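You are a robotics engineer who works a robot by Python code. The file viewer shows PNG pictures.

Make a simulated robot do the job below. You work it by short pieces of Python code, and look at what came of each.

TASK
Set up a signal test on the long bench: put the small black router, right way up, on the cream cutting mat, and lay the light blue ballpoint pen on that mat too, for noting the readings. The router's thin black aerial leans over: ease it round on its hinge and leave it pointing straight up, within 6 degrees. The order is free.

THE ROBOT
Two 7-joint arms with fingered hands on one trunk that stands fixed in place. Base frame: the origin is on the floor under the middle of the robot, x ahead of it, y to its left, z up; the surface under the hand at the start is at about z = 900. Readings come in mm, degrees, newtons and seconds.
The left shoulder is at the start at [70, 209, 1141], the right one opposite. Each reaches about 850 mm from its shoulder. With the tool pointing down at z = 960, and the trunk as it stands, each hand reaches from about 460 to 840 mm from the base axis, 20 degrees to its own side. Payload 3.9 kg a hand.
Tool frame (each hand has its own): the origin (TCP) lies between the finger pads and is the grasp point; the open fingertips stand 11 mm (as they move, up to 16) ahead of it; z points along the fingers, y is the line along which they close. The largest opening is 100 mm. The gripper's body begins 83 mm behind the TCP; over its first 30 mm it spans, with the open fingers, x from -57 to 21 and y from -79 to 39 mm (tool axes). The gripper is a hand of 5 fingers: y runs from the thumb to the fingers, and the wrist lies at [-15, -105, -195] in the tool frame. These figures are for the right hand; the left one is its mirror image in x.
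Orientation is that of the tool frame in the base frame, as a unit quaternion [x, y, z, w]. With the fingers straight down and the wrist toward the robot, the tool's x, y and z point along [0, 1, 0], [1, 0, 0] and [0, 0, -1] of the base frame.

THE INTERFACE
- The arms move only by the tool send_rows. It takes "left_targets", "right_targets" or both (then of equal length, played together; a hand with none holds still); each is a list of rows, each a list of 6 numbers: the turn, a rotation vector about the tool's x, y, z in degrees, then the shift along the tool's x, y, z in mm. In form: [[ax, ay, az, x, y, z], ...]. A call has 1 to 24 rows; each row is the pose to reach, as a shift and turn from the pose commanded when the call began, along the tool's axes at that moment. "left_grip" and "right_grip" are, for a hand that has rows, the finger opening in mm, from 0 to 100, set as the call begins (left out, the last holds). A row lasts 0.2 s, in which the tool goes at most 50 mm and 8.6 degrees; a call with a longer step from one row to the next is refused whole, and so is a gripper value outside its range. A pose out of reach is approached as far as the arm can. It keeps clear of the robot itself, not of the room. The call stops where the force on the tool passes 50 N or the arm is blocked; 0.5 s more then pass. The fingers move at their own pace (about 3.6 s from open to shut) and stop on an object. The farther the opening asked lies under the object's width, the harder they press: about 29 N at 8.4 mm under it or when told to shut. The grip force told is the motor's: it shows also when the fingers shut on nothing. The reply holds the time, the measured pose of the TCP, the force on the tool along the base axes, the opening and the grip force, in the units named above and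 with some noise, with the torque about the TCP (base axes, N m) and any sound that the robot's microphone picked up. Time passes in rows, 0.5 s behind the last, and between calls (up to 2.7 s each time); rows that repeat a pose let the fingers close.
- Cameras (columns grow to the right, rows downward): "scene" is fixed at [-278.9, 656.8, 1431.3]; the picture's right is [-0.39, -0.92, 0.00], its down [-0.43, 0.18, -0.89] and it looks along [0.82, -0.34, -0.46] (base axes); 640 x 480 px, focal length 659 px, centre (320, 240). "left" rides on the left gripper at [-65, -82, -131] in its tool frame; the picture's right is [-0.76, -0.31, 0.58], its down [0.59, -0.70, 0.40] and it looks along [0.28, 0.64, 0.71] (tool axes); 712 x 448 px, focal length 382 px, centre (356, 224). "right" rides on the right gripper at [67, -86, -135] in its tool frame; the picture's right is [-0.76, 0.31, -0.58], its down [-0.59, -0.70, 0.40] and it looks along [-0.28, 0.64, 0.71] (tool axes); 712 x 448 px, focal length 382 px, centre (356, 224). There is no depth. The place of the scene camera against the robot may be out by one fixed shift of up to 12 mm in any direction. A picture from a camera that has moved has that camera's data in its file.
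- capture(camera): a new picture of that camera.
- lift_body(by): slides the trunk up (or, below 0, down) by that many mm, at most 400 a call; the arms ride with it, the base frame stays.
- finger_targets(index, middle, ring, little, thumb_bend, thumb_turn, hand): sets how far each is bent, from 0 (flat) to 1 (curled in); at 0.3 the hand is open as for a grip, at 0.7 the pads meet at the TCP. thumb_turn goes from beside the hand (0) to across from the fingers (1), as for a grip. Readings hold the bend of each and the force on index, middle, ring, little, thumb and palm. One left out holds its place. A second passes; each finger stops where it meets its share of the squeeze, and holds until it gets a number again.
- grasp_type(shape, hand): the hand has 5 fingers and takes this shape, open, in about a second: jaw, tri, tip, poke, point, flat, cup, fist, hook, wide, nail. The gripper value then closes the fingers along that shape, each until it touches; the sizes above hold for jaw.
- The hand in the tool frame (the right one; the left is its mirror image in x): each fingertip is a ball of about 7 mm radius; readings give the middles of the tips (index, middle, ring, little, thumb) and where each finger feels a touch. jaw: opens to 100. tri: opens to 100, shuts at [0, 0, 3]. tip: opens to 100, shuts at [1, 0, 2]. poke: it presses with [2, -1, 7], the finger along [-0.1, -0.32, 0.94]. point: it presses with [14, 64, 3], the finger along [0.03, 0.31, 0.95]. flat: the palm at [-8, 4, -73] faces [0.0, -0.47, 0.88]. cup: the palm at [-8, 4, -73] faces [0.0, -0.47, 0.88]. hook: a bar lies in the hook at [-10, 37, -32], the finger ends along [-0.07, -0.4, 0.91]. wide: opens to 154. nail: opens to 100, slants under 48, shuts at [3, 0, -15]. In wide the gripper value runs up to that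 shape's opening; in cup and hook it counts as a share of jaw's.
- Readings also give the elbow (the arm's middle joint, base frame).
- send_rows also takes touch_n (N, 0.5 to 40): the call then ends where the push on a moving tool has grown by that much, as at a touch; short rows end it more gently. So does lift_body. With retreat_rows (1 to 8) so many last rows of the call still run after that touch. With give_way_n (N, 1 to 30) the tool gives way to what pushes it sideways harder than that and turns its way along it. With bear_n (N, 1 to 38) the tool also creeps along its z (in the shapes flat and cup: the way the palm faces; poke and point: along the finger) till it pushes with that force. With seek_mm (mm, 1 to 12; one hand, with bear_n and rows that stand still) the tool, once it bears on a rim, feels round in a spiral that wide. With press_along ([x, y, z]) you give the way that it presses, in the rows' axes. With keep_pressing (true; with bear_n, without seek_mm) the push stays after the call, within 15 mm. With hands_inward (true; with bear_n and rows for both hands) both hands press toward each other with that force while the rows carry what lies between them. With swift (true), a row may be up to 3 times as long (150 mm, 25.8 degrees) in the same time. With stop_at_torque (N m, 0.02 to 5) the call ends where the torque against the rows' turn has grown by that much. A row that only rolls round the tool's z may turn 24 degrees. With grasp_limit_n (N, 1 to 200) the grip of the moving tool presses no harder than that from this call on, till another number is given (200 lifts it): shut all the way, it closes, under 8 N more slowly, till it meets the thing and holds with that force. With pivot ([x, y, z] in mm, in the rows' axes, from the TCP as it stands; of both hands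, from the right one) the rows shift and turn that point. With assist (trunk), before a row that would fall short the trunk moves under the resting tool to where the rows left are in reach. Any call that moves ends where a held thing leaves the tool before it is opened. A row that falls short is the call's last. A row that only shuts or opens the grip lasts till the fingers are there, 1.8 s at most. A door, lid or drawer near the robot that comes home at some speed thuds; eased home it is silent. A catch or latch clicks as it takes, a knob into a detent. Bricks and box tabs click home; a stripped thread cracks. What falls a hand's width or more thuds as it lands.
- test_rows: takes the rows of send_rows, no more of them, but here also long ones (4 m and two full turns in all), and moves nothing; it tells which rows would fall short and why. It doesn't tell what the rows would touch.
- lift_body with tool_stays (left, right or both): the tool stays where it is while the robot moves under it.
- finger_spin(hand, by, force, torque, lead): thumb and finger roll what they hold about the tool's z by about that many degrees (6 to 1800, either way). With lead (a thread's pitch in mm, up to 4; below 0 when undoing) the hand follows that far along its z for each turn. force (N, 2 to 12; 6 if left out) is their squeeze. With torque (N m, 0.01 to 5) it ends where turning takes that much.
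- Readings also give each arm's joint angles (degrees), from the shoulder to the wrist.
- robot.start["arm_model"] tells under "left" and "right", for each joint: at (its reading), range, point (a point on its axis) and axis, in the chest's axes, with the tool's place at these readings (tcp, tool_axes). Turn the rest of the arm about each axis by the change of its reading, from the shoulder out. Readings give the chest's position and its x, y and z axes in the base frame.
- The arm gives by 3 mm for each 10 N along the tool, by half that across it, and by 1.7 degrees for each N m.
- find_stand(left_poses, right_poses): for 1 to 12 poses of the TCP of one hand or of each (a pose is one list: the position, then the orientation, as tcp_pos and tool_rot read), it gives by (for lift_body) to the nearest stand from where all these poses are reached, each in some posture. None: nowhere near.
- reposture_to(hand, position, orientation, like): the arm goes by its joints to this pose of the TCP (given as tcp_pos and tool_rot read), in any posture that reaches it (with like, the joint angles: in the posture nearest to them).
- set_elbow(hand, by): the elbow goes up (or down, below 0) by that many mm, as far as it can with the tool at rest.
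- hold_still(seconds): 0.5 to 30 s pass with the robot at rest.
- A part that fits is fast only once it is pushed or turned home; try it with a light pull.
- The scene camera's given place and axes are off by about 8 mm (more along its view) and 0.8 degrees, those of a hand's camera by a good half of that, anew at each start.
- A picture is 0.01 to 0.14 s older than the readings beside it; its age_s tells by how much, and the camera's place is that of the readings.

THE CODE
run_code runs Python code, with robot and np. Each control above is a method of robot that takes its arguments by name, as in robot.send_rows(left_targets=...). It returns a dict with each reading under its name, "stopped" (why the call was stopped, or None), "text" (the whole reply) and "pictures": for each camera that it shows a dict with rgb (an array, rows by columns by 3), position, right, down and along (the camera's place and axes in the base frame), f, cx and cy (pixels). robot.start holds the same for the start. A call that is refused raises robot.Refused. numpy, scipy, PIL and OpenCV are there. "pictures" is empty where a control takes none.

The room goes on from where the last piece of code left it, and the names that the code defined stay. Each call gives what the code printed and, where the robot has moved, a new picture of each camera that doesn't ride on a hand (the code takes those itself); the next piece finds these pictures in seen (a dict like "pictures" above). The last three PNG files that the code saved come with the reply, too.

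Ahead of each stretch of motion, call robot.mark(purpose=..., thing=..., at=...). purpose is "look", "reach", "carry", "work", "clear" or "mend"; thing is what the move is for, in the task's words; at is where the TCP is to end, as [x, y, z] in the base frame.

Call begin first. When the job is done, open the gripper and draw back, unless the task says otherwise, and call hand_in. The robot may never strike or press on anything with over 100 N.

Request:
begin()

```text
The code runs in /workdir/runs/start0.
t: 0.0
left_tcp_pos: [419.2, 426.7, 1123.0]
left_tool_rot: [0.581, 0.814, 0.001, 0.0]
left_wrist_force: [0.5, 0.8, 0.3]
left_torque: [-0.01, 0.0, -0.01]
left_finger_gap: 99.9
left_grip_force: 0.0
left_shape: jaw
left_bend: [0.3, 0.3, 0.3, 0.3, 0.3, 0.98]
left_finger forces: [0.0, 0.0, 0.0, 0.0, 0.1, 0.0]
left_fingertips: [[-5.8, 54.4, 0.4], [10.9, 56.9, 3.7], [28.9, 57.7, 0.2], [43.4, 55.0, -21.1], [-0.8, -57.5, 2.4]]
left_joint angles: [169.6, -19.3, -51.2, 121.0, 69.0, -51.6, -45.9]
left_elbow: [136.2, 133.1, 1410.5]
right_tcp_pos: [588.7, -0.8, 1137.2]
right_tool_rot: [0.582, 0.813, 0.0, 0.0]
right_wrist_force: [-0.4, 0.3, 0.0]
right_torque: [0.02, 0.04, 0.0]
right_finger_gap: 99.5
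right_grip_force: 0.1
right_shape: jaw
right_bend: [0.3, 0.3, 0.3, 0.3, 0.3, 0.98]
right_finger forces: [0.0, 0.0, 0.0, 0.1, 0.1, 0.0]
right_fingertips: [[5.7, 54.8, -0.5], [-11.5, 57.1, 4.4], [-28.5, 57.1, -0.4], [-42.9, 52.7, -21.1], [-0.3, -57.9, 2.7]]
right_joint angles: [136.2, 23.9, 61.7, 88.1, 89.8, 67.2, -157.5]
right_elbow: [273.0, -299.6, 1326.8]
trunk travel left (down, up): [-783.0, 57.0]
chest position: [-0.4, -0.2, 1141.5]
chest axes: [[1.0, 0.0, 0.0], [0.0, 1.0, 0.0], [0.0, 0.0, 1.0]]
at 0 s; pictures: scene
```

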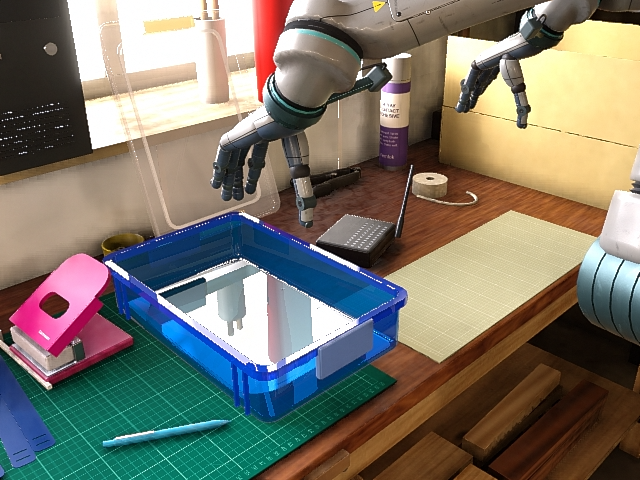

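```python
from PIL import Image
import os
print(robot.start.keys())
pics={}
for c in ['scene','left','right']:
    r=robot.capture(camera=c)
    p=r['pictures'][c]; pics[c]=p
    print(c,{k:v for k,v in p.items() if k!='rgb'})
    im=Image.fromarray(p['rgb'])
    im=im.resize((im.width*2,im.height*2),Image.LANCZOS)
    im.save(f'{c}0.png')
print(r['text'])
print(robot.start['arm_model'])
```

```text
dict_keys(['stopped', 'text', 't', 'left_tcp_pos', 'left_tool_rot', 'left_wrist_force', 'left_torque', 'left_finger_gap', 'left_grip_force', 'left_shape', 'left_bend', 'left_finger forces', 'left_fingertips', 'left_joint angles', 'left_elbow', 'right_tcp_pos', 'right_tool_rot', 'right_wrist_force', 'right_torque', 'right_finger_gap', 'right_grip_force', 'right_shape', 'right_bend', 'right_finger forces', 'right_fingertips', 'right_joint angles', 'right_elbow', 'trunk travel left (down, up)', 'chest position', 'chest axes', 'pictures', 'arm_model'])
scene {'position': array([-278.9,  656.8, 1431.3]), 'right': array([-0.3884, -0.9215,  0.    ]), 'down': array([-0.4255,  0.1794, -0.887 ]), 'along': array([ 0.8173, -0.3445, -0.4618]), 'f': 659.4, 'cx': 320.0, 'cy': 240.0, 'age_s': 0.105}
left {'position': array([ 363.2,  340.3, 1253.7]), 'right': array([-0.0439, -0.8148, -0.578 ]), 'down': array([-0.8555,  0.3294, -0.3994]), 'along': array([ 0.5159,  0.477 , -0.7116]), 'f': 381.7, 'cx': 356.0, 'cy': 224.0, 'age_s': 0.094}
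right {'position': array([ 486.1,   36.2, 1271.2]), 'right': array([ 0.5358, -0.617 ,  0.5764]), 'down': array([-0.4747, -0.7847, -0.3987]), 'along': array([ 0.6983, -0.0601, -0.7133]), 'f': 381.7, 'cx': 356.0, 'cy': 224.0, 'age_s': 0.087}
taken
{'left': {'at': [169.6, -19.29, -51.22, 121.04, 69.0, -51.61, -45.95], 'range': [[-66.0, 170.0], [-23.0, 147.0], [-147.0, 147.0], [2.0, 144.0], [-164.0, 164.0], [-164.0, 164.0], [-172.0, 172.0]], 'point': [[70.0, 139.5, 0.0], [70.0, 208.7, 0.0], [84.7, 180.2, 80.2], [138.7, 135.4, 271.6], [204.9, 224.6, 258.7], [314.8, 408.0, 176.6], [346.1, 418.7, 132.7]], 'axis': [[0.0, -1.0, 0.0], [-0.9836, 0.0, 0.1805], [-0.1704, 0.3304, -0.9283], [-0.7294, 0.5911, 0.3443], [-0.4798, -0.8008, 0.3586], [0.3806, -0.506, 0.774], [-0.5694, -0.1952, 0.7986]], 'slides': [False, False, False, False, False, False, False], 'tcp': [419.2, 427.9, -18.3], 'tool_axes': [[-0.3243, 0.946, 0.0], [0.946, 0.3243, 0.0001], [0.0001, 0.0001, -1.0]]}, 'right': {'at': [136.15, 23.94, 61.71, 88.12, 89.83, 67.22, -157.51], 'range': [[-66.0, 170.0], [-23.0, 147.0], [-147.0, 147.0], [2.0, 144.0], [-164.0, 164.0], [-164.0, 164.0], [-172.0, 172.0]], 'point': [[70.0, -139.5, 0.0], [70.0, -208.8, 0.0], [124.7, -243.8, 57.0], [269.9, -301.8, 187.8], [353.8, -229.3, 202.2], [493.5, -48.1, 191.0], [524.9, -37.4, 147.1]], 'axis': [[0.0, -1.0, 0.0], [0.7212, 0.0, -0.6927], [0.6331, -0.4058, 0.6592], [-0.5018, 0.4331, 0.7487], [0.6098, 0.791, -0.0489], [-0.2248, 0.7687, -0.5989], [0.5693, 0.195, -0.7986]], 'slides': [False, False, False, False, False, False, False], 'tcp': [588.2, 0.1, -4.0], 'tool_axes': [[-0.3241, 0.946, -0.0001], [0.946, 0.3241, 0.0], [0.0, -0.0001, -1.0]]}}
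at 0 s; pictures: scene0.png, left0.png, right0.png
```

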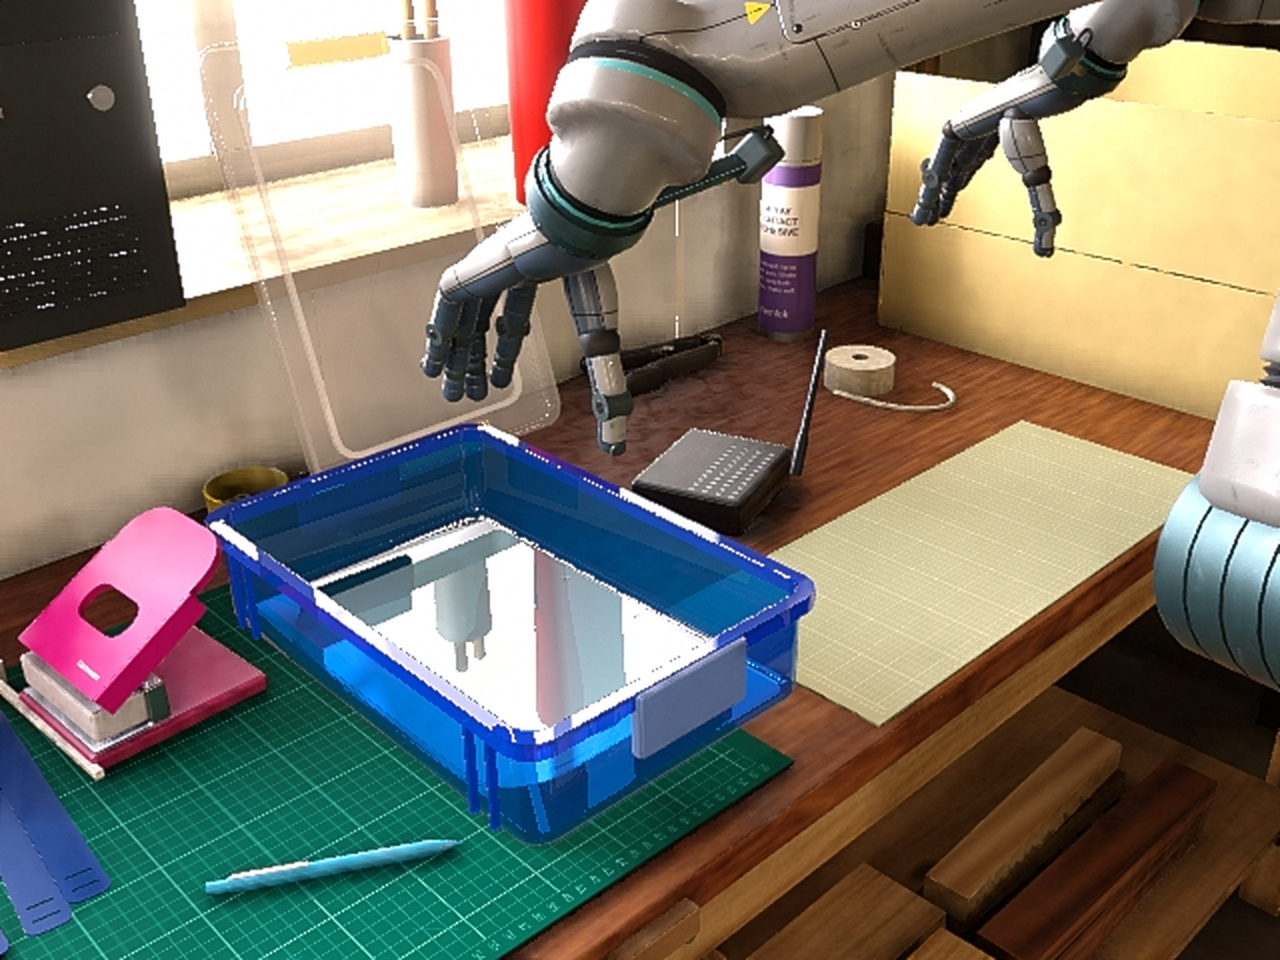

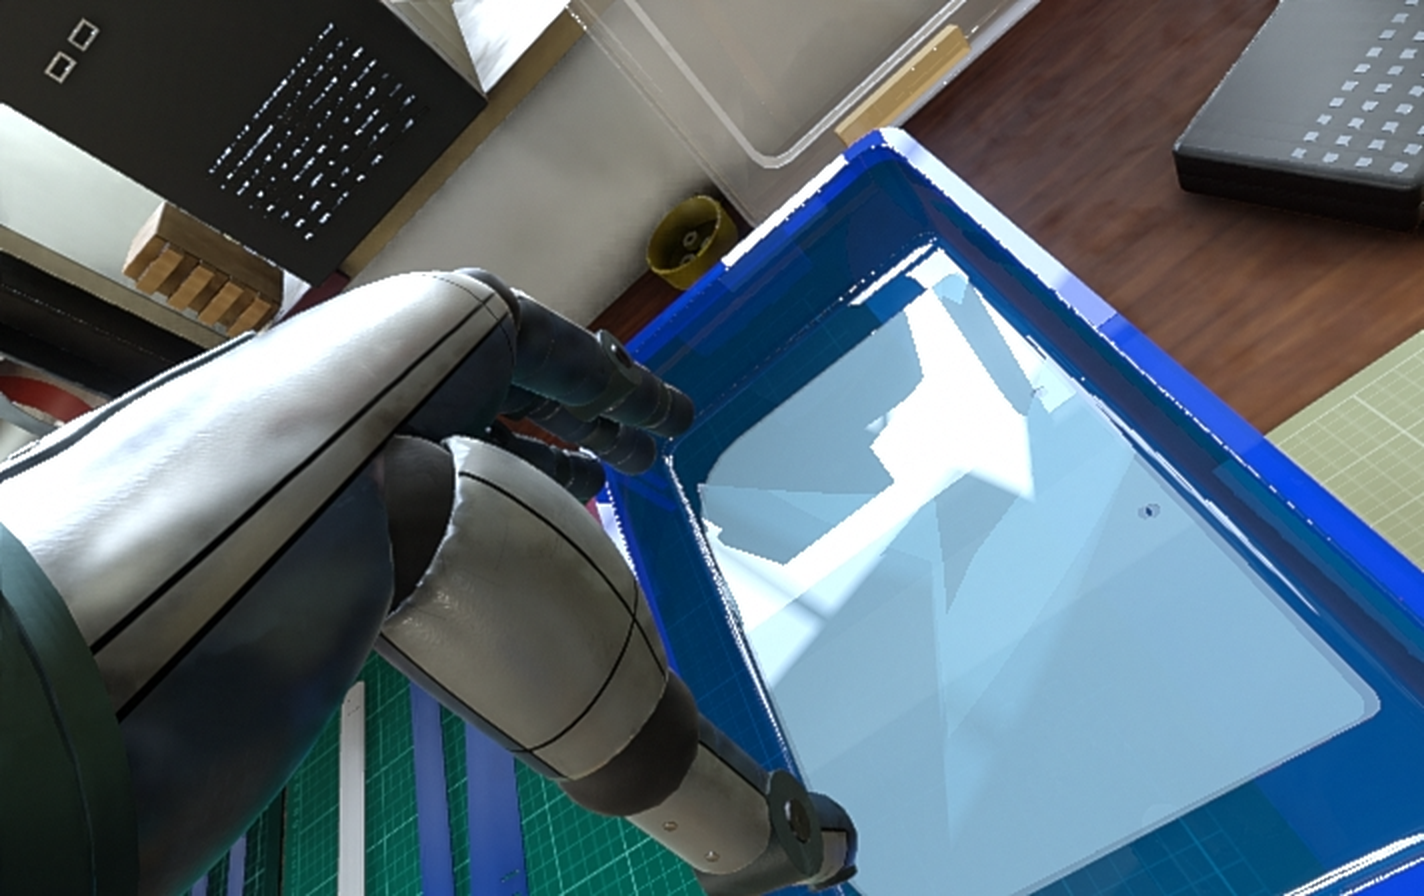

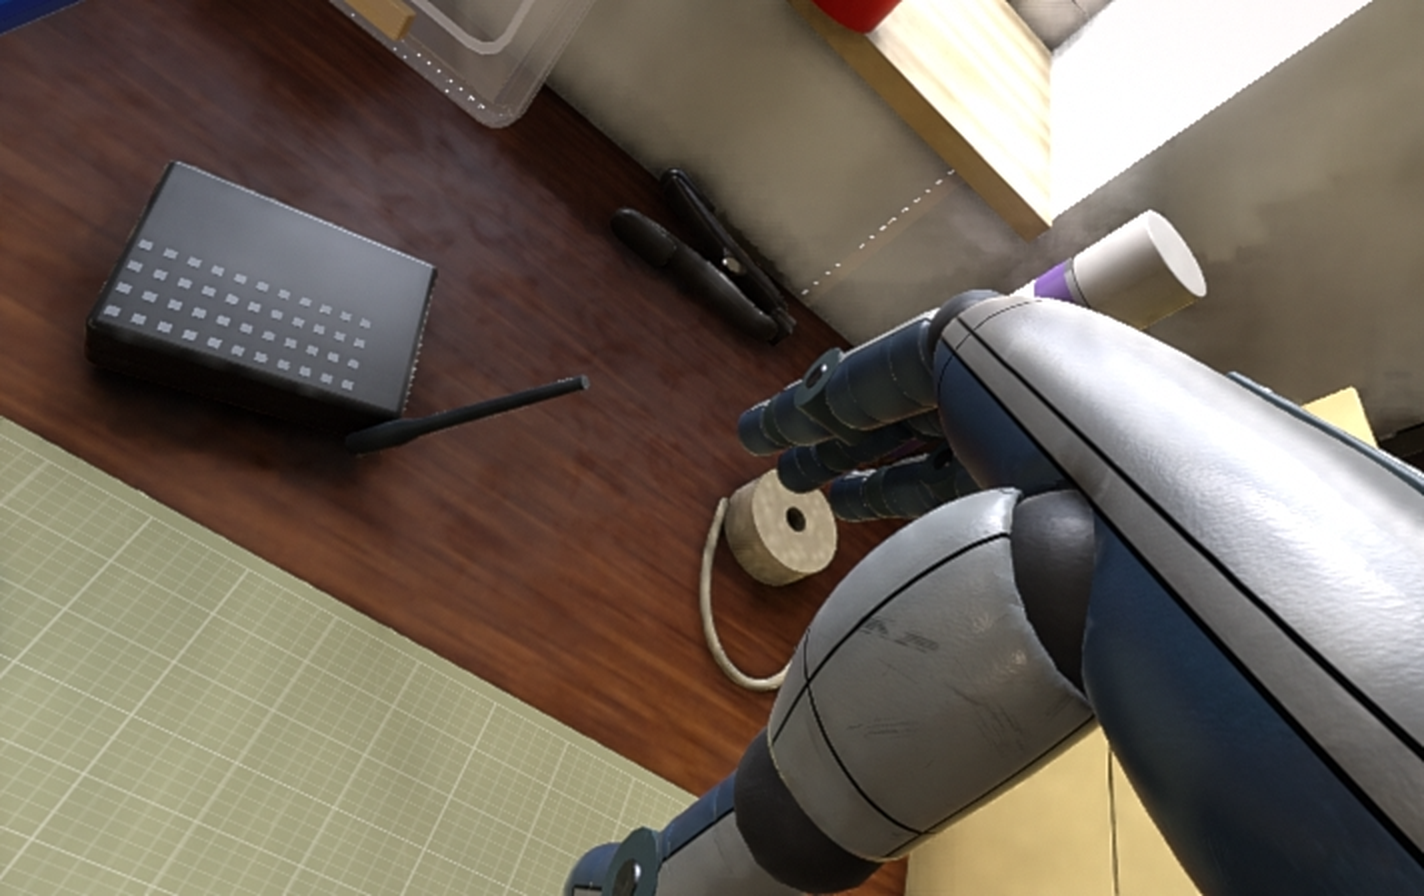

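```python
from PIL import ImageDraw
from scipy.spatial.transform import Rotation as Rot
def ray(p,u,v):
    d=np.array(p['along'])+(u-p['cx'])/p['f']*np.array(p['right'])+(v-p['cy'])/p['f']*np.array(p['down'])
    return np.array(p['position'],float),d/np.linalg.norm(d)
def onz(p,u,v,z):
    o,d=ray(p,u,v); return o+d*(z-o[2])/d[2]
def proj(p,X):
    d=np.array(X,float)-p['position']; z=d@p['along']
    return np.array([p['cx']+p['f']*(d@p['right'])/z,p['cy']+p['f']*(d@p['down'])/z])
def tri(*obs):
    A=np.zeros((3,3));b=np.zeros(3);rs=[]
    for p,u,v in obs:
        o,d=ray(p,u,v);M=np.eye(3)-np.outer(d,d);A+=M;b+=M@o;rs.append((M,o))
    X=np.linalg.solve(A,b)
    return X,[float(np.linalg.norm(M@(X-o))) for M,o in rs]
def zoom(p,box,s,name,gamma=1.0,pts=None,grid=10):
    a=p['rgb'].astype(float)/255
    a=(a**gamma*255).clip(0,255).astype(np.uint8)
    im=Image.fromarray(a).crop(box)
    im=im.resize((im.width*s,im.height*s),Image.BICUBIC)
    d=ImageDraw.Draw(im)
    for u in range((box[0]//grid+1)*grid,box[2],grid):
        d.line([((u-box[0])*s,0),((u-box[0])*s,8)],fill=(255,0,0)); d.text(((u-box[0])*s+2,8),str(u),fill=(255,255,0))
    for v in range((box[1]//grid+1)*grid,box[3],grid):
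        d.line([(0,(v-box[1])*s),(8,(v-box[1])*s)],fill=(255,0,0)); d.text((10,(v-box[1])*s-5),str(v),fill=(255,255,0))
    if pts is not None:
        for X in pts:
            u,v=proj(p,X); x=(u-box[0])*s;y=(v-box[1])*s
            d.ellipse([x-3,y-3,x+3,y+3],outline=(0,255,0))
    im.save(name)
zoom(pics['scene'],(300,155,430,280),8,'a.png',0.55)
zoom(pics['right'],(30,60,310,250),5,'b.png',0.55)
zoom(pics['left'],(570,0,712,140),7,'c.png',0.55)
```

```text
at 0 s; pictures: a.png, b.png, c.png
```

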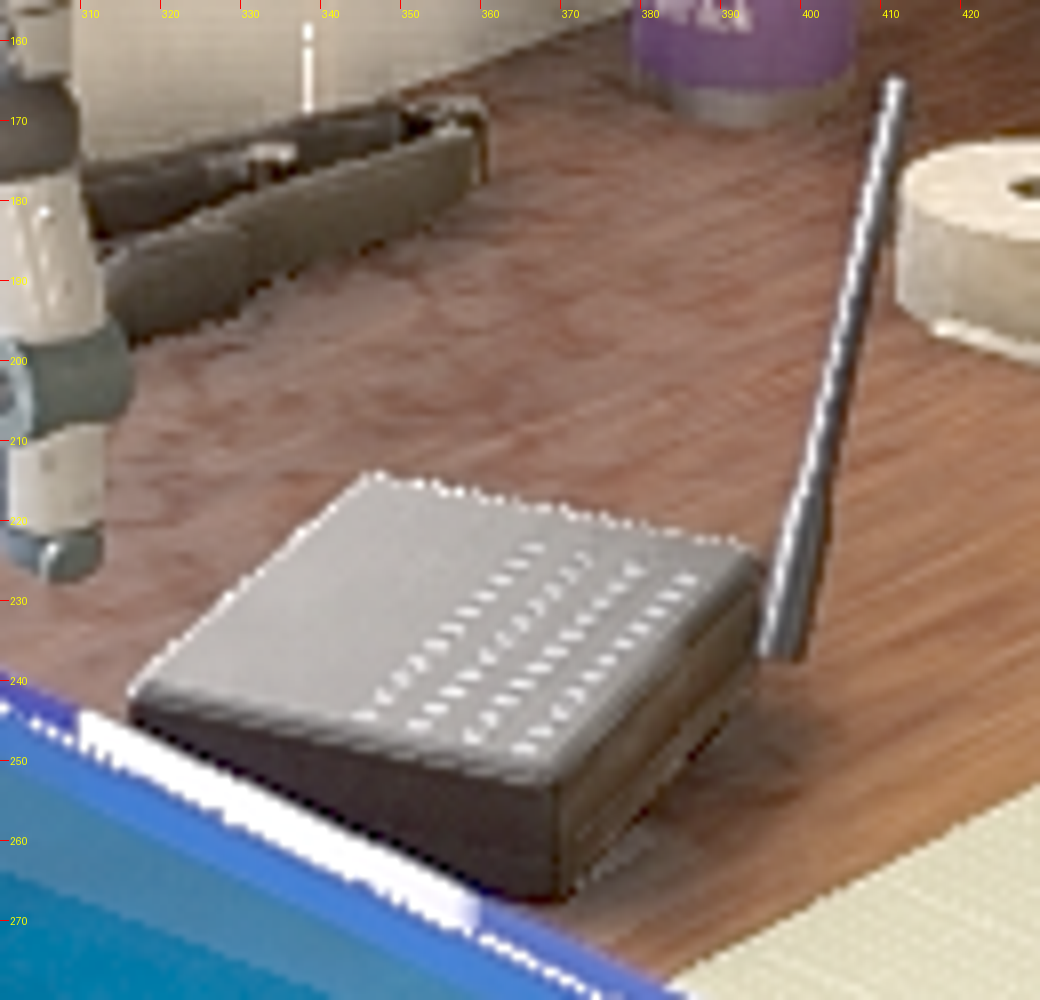

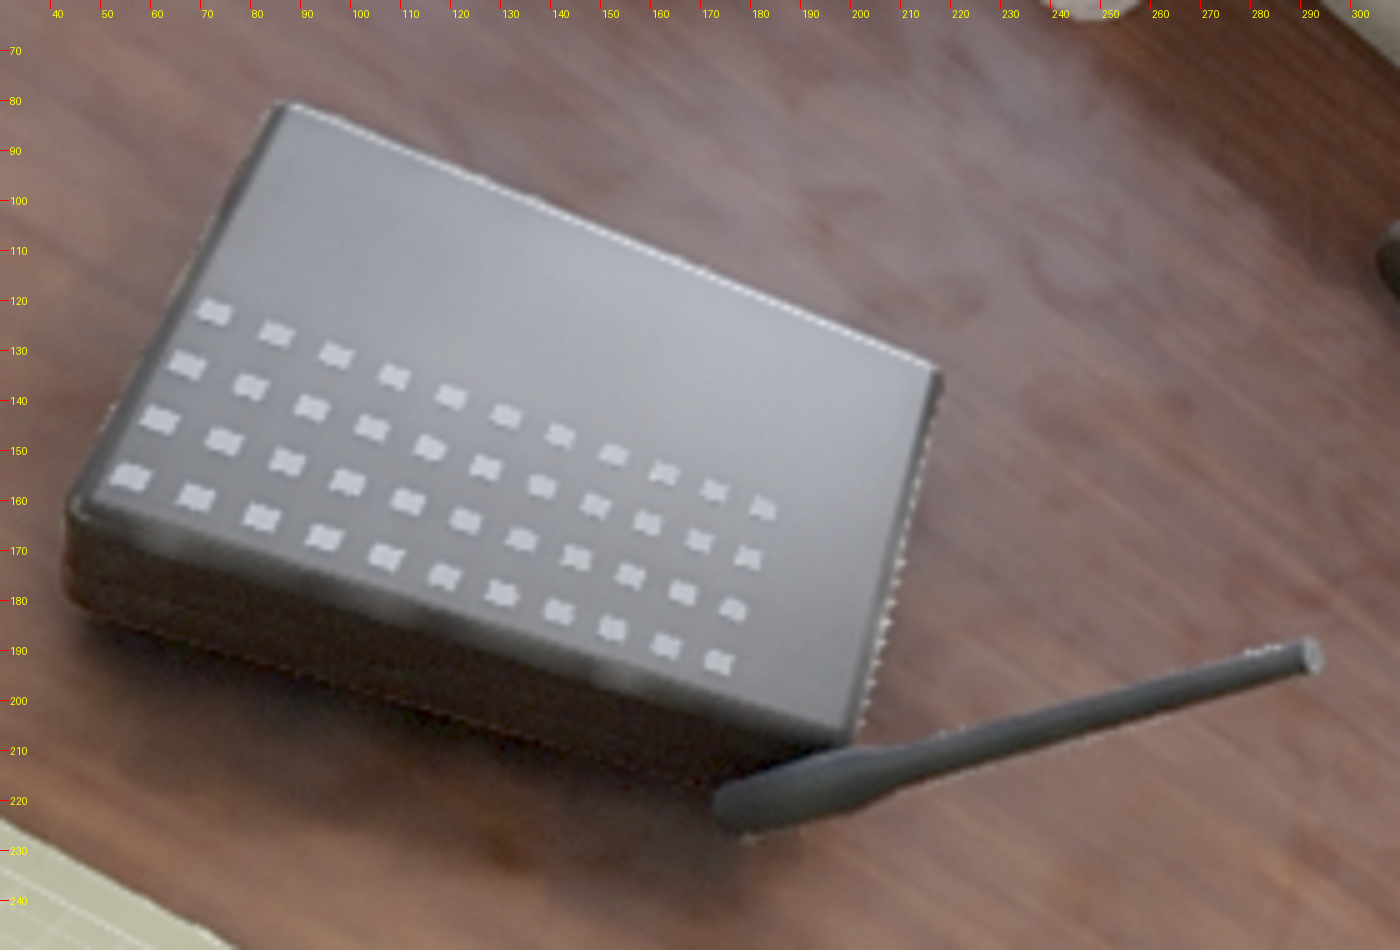

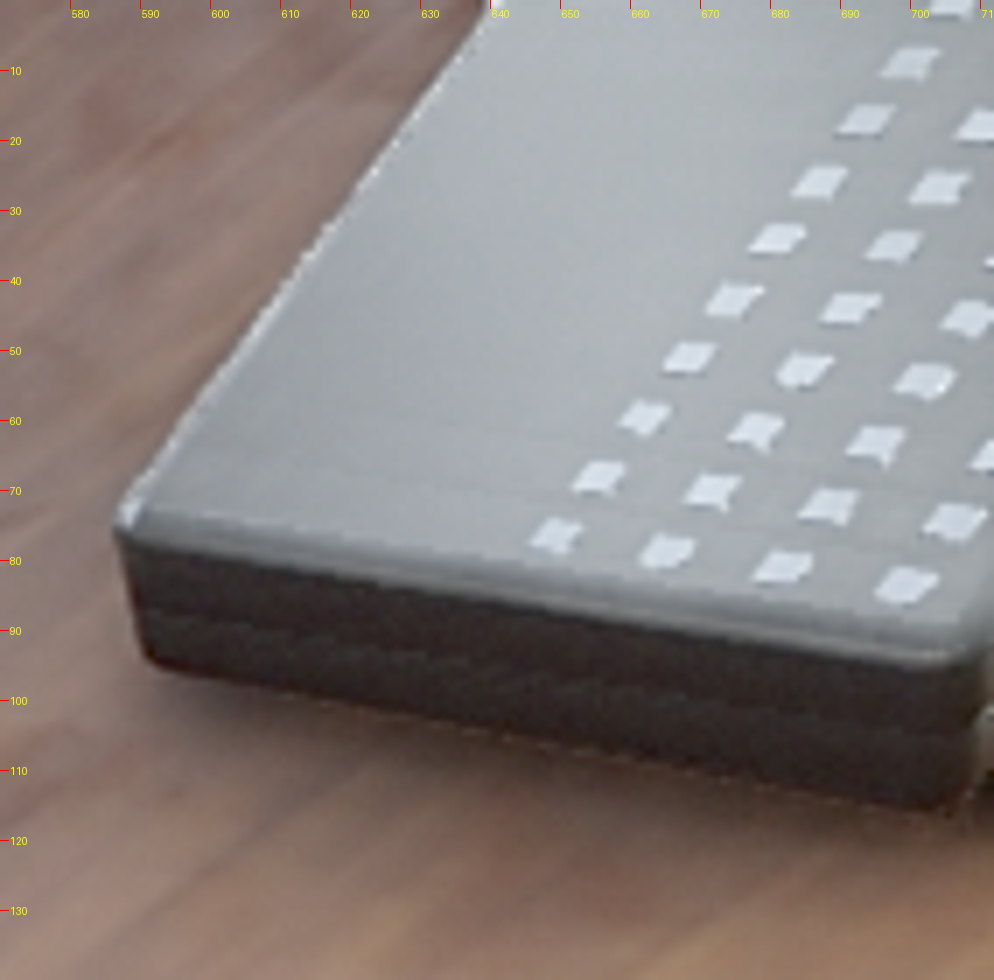

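```python
S,L,Rr=pics['scene'],pics['left'],pics['right']
np.set_printoptions(precision=1,suppress=True)
F={'A':[(S,316,241.5),(Rr,86,80.5),(L,586.5,75)],
'B':[(S,346.5,214),(Rr,218.5,134)],
'C':[(S,394.5,223.5),(Rr,200,207.5)],
'D':[(S,369.5,252),(Rr,44.5,161),(L,709,92)],
'd1':[(S,365.5,248.5),(Rr,56,155.3),(L,699.3,83.5)],
'd2':[(S,346,244.5),(Rr,72.6,122.3),(L,649.3,76.5)],
'd3':[(S,385.5,227.3),(Rr,173.7,192.3)],
'd4':[(S,366.7,223.3),(Rr,182.5,161.6)],
'Dbot':[(S,369.5,267.5),(Rr,44,180),(L,705,116)],
'tip':[(S,412,165),(Rr,292.3,191)],
'base':[(S,397.7,237),(Rr,175,222.5)]}
for k,o in F.items():
    print(k,*tri(*o), ' hands only', tri(*o[1:]) if len(o)>2 else '')
for n,(u,v) in dict(m1=(512,210),m2=(439,362.5),m3=(385,277),m4=(598,237),penA=(103,444),penB=(231,422),gm=(397,381)).items():
    print(n,onz(S,u,v,900), onz(S,u,v,906))
zoom(S,(80,390,260,470),7,'a.png',0.8)
zoom(S,(360,190,640,390),5,'b.png',1.3)
```

```text
A [666.5 279.8 909.4] [16.067980003928735, 6.256027297861794, 9.931308112739838]  hands only (array([671.9, 285.7, 912.2]), [1.68646659800637, 1.6864665980065234])
B [744.9 179.7 908.2] [11.49664137294027, 11.496641372940426]  hands only 
C [672.6 117.1 906.5] [10.39311410636923, 10.393114106369241]  hands only 
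D [592.6 214.5 910. ] [16.000410714056414, 6.450803765360868, 10.05973166275708]  hands only (array([596.6, 220.3, 914.7]), [2.3223191550378988, 2.3223191550377646])
d1 [602.8 216.4 911.6] [15.299177828252823, 5.429792539766484, 10.372147808567052]  hands only (array([606.8, 222. , 915.3]), [2.9114798268632383, 2.9114798268629927])
d2 [630.2 240.4 912.1] [16.369112612515806, 6.142026169883081, 10.457036515584875]  hands only (array([635.1, 246.4, 915.3]), [2.2529979890050935, 2.252997989005025])
d3 [659.8 142.1 909.4] [10.043578227241818, 10.043578227241946]  hands only 
d4 [687.1 166.1 910.6] [10.562934717376766, 10.56293471737684]  hands only 
Dbot [592.  214.3 879.2] [16.088070340741105, 5.724203720916069, 10.840263380411374]  hands only (array([596.5, 220.5, 882.3]), [2.959912296004429, 2.9599122960043163])
tip [ 701.5   68.8 1002.8] [8.933921614125746, 8.933921614125783]  hands only 
base [651.4 120.6 888.6] [9.612351778834327, 9.612351778834572]  hands only 
m1 [ 633.3 -126.   900. ] [ 623.  -117.2  906. ]
m2 [287.7 251.9 900. ] [281.3 256.5 906. ]
m3 [505.4 215.1 900. ] [496.5 220.1 906. ]
m4 [ 481.9 -194.9  900. ] [ 473.3 -185.3  906. ]
penA [308.2 667.1 900. ] [301.5 667.  906. ]
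penB [286.7 528.5 900. ] [280.3 530.  906. ]
gm [276.5 319.4 900. ] [270.2 323.2 906. ]
at 0 s; pictures: a.png, b.png
```

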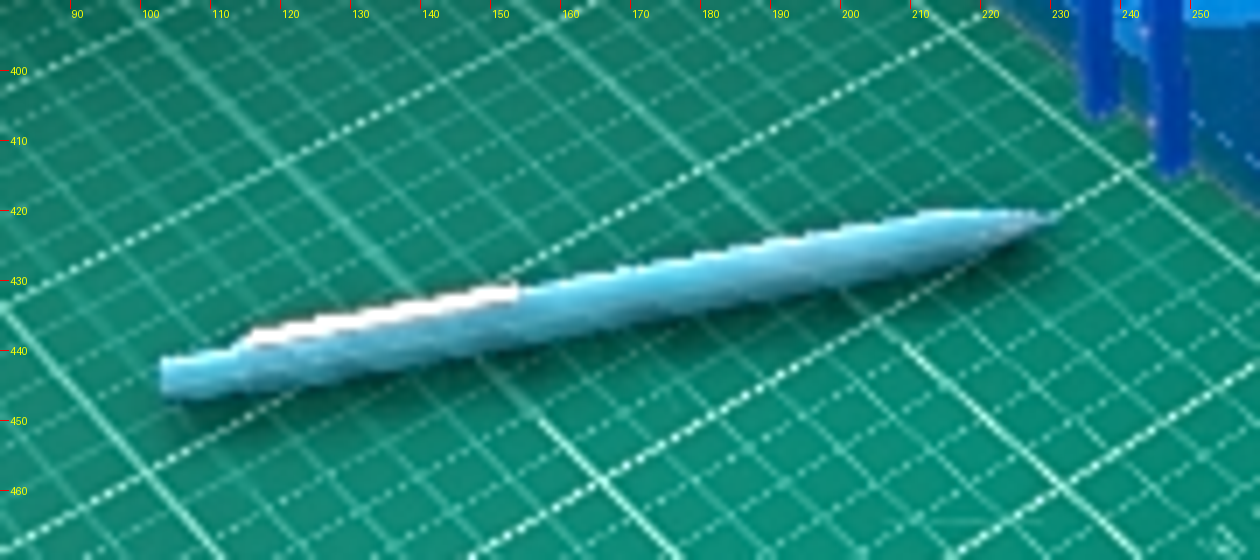

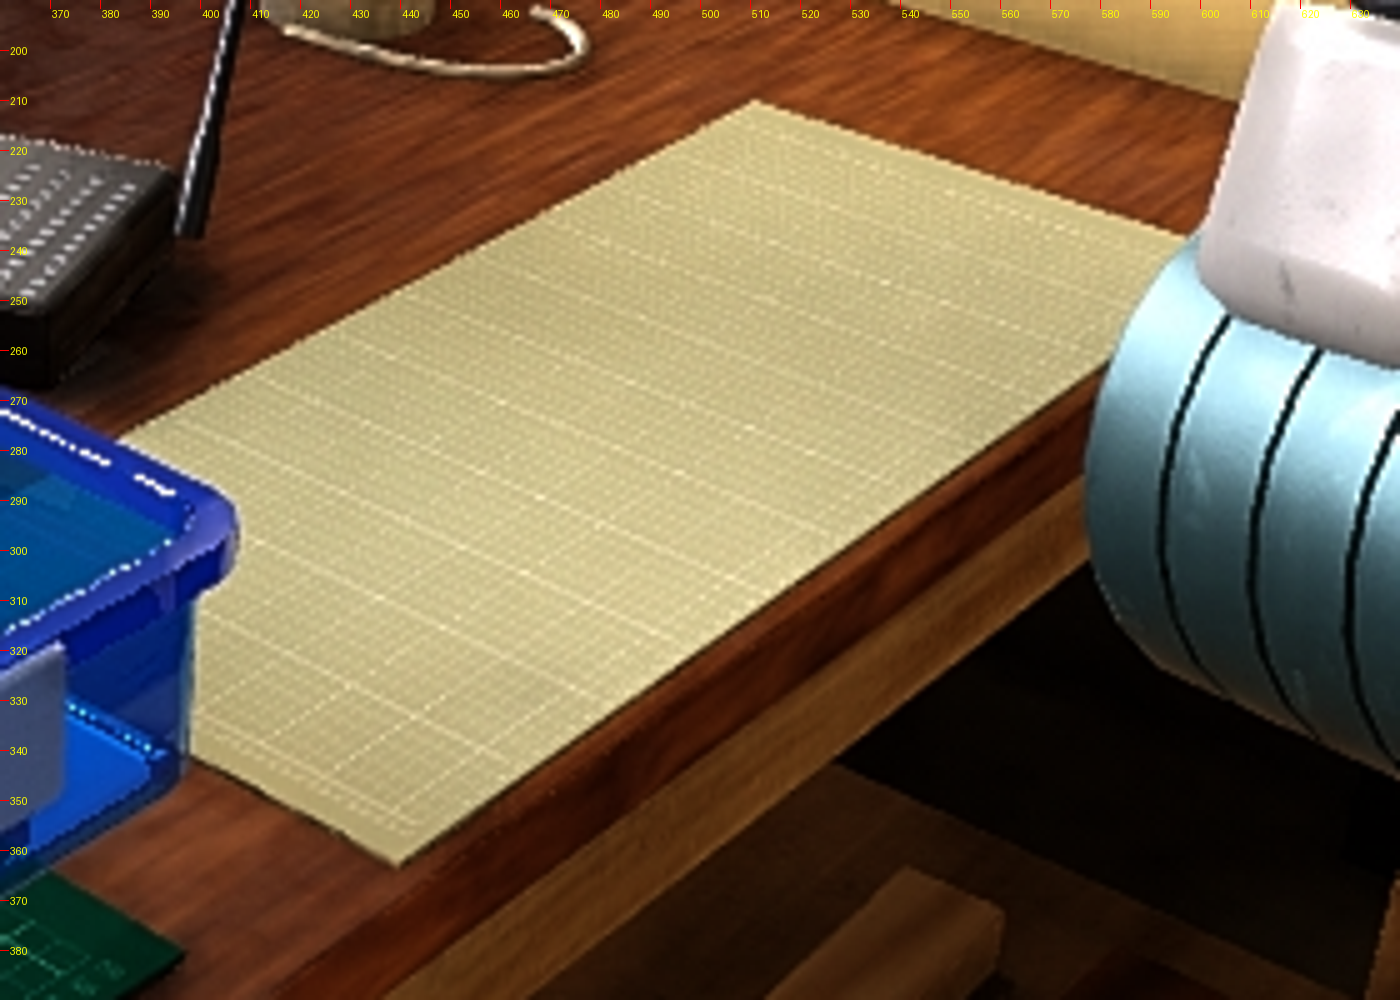

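```python
def pose(r,h): return np.array(r[h+'_tcp_pos'],float),Rot.from_quat(r[h+'_tool_rot'])
def tips(r,h):
    P,Q=pose(r,h); return P+Q.apply(np.array(r[h+'_fingertips']))
st=robot.start
tl,tr=tips(st,'left'),tips(st,'right')
print([proj(S,x) for x in tl]);print([proj(S,x) for x in tr])
print([proj(L,x) for x in tl]);print([proj(Rr,x) for x in tr])
zoom(S,(195,140,335,240),9,'a.png',0.7,tl)
zoom(S,(440,70,550,140),11,'b.png',0.7,tr)
zoom(Rr,(260,150,480,448),4,'c1.png',0.7,tr,20)
zoom(L,(250,150,470,448),4,'c2.png',0.7,tl,20)
a,b=Image.open('c1.png'),Image.open('c2.png');im=Image.new('RGB',(a.width+b.width,a.height));im.paste(a,(0,0));im.paste(b,(a.width,0));os.remove('c1.png');os.remove('c2.png');im.save('c.png')
```

```text
[array([247.8, 172.5]), array([235.9, 177.7]), array([223.4, 178.6]), array([213.5, 165.8]), array([302.4, 202.4])]
[array([456.3,  94.4]), array([461.3,  95.2]), array([467.8,  90.6]), array([476.4,  77.6]), array([516.1, 110. ])]
[array([337.7, 207.1]), array([317.1, 225.2]), array([288.6, 241.1]), array([240.4, 246. ]), array([422.8, 444.1])]
[array([381.3, 208.4]), array([399.7, 227.9]), array([427.3, 242.4]), array([473.1, 250. ]), array([303.1, 439.1])]
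at 0 s; pictures: a.png, b.png, c.png
```

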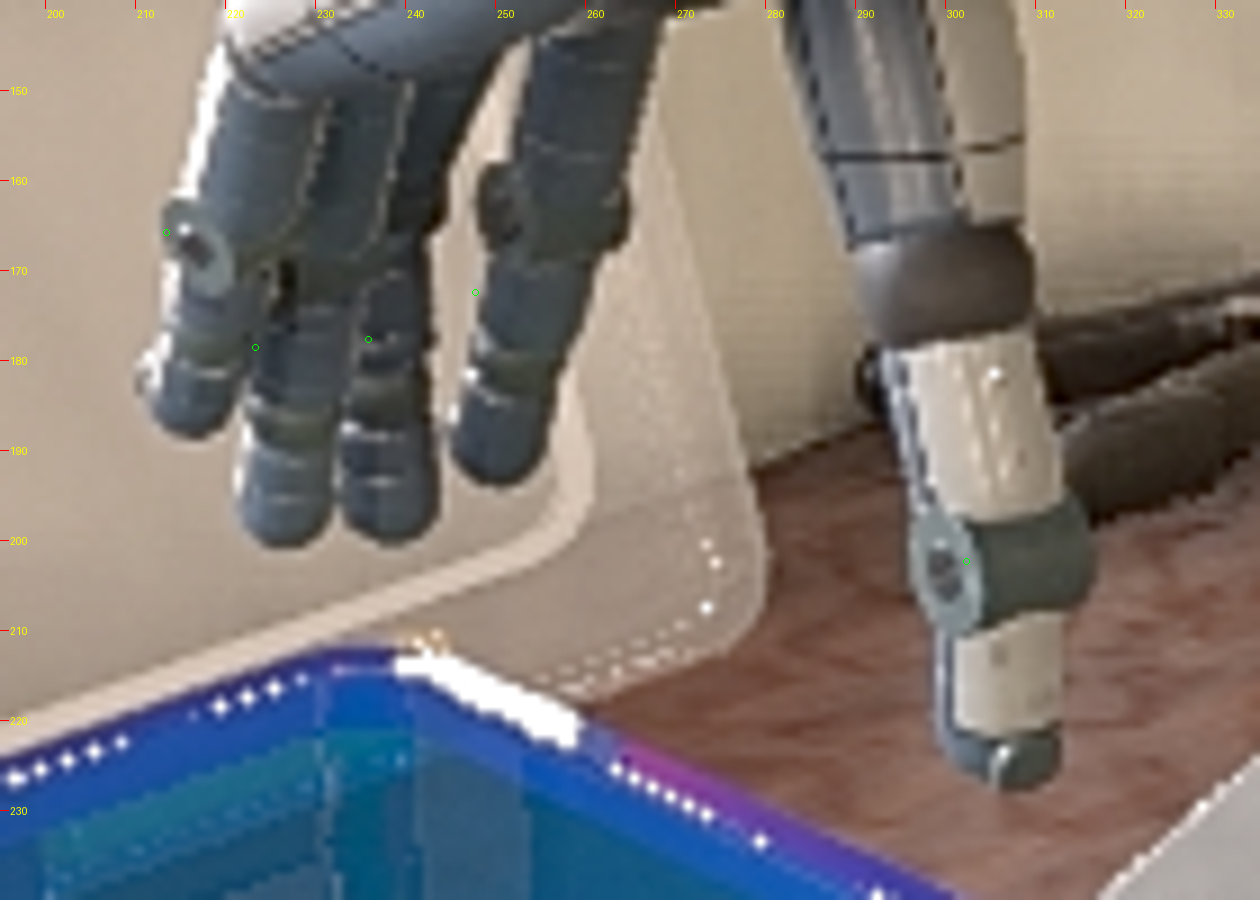

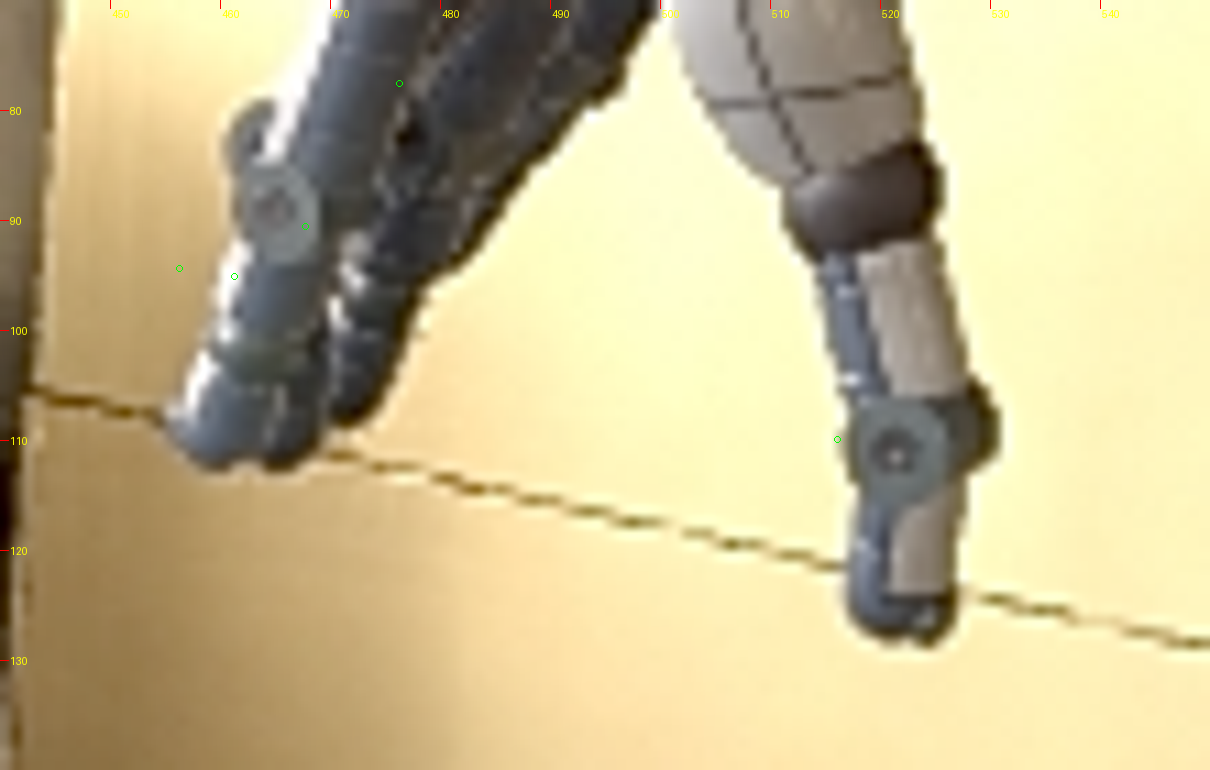

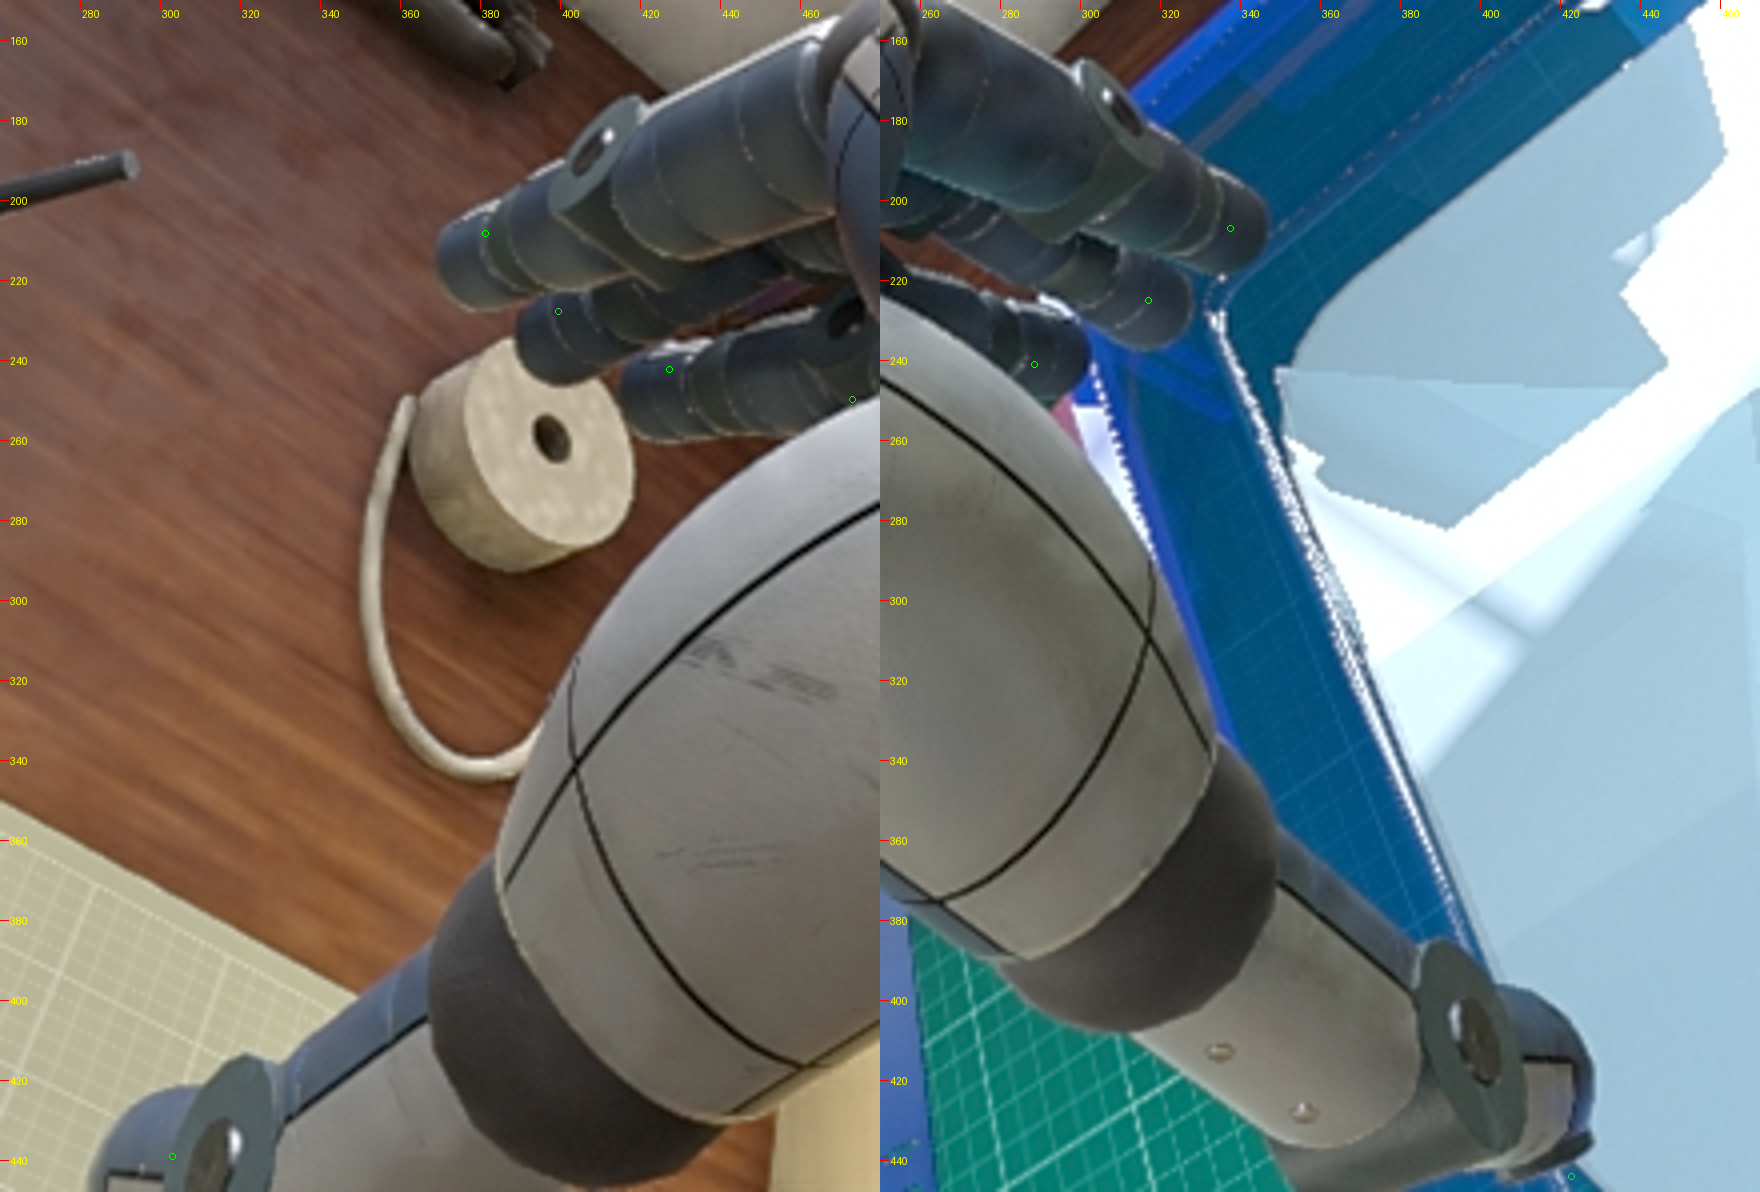

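```python
def zoomc(p,box,s,name,grid=10,pts=None):
    a=p['rgb'].astype(float)
    c=a[box[1]:box[3],box[0]:box[2]]
    import cv2
    g=cv2.cvtColor(p['rgb'],cv2.COLOR_RGB2GRAY).astype(float)
    h=(g-cv2.GaussianBlur(g,(0,0),4))*5+128
    q=dict(p);q['rgb']=np.repeat(h.clip(0,255).astype(np.uint8)[...,None],3,2)
    zoom(q,box,s,name,1.0,pts,grid)
zoomc(Rr,(0,195,360,448),4,'a.png',20)
zoomc(S,(370,195,610,375),6,'b.png')
zoomc(L,(620,155,712,310),7,'c.png')
```

```text
at 0 s; pictures: a.png, b.png, c.png
```

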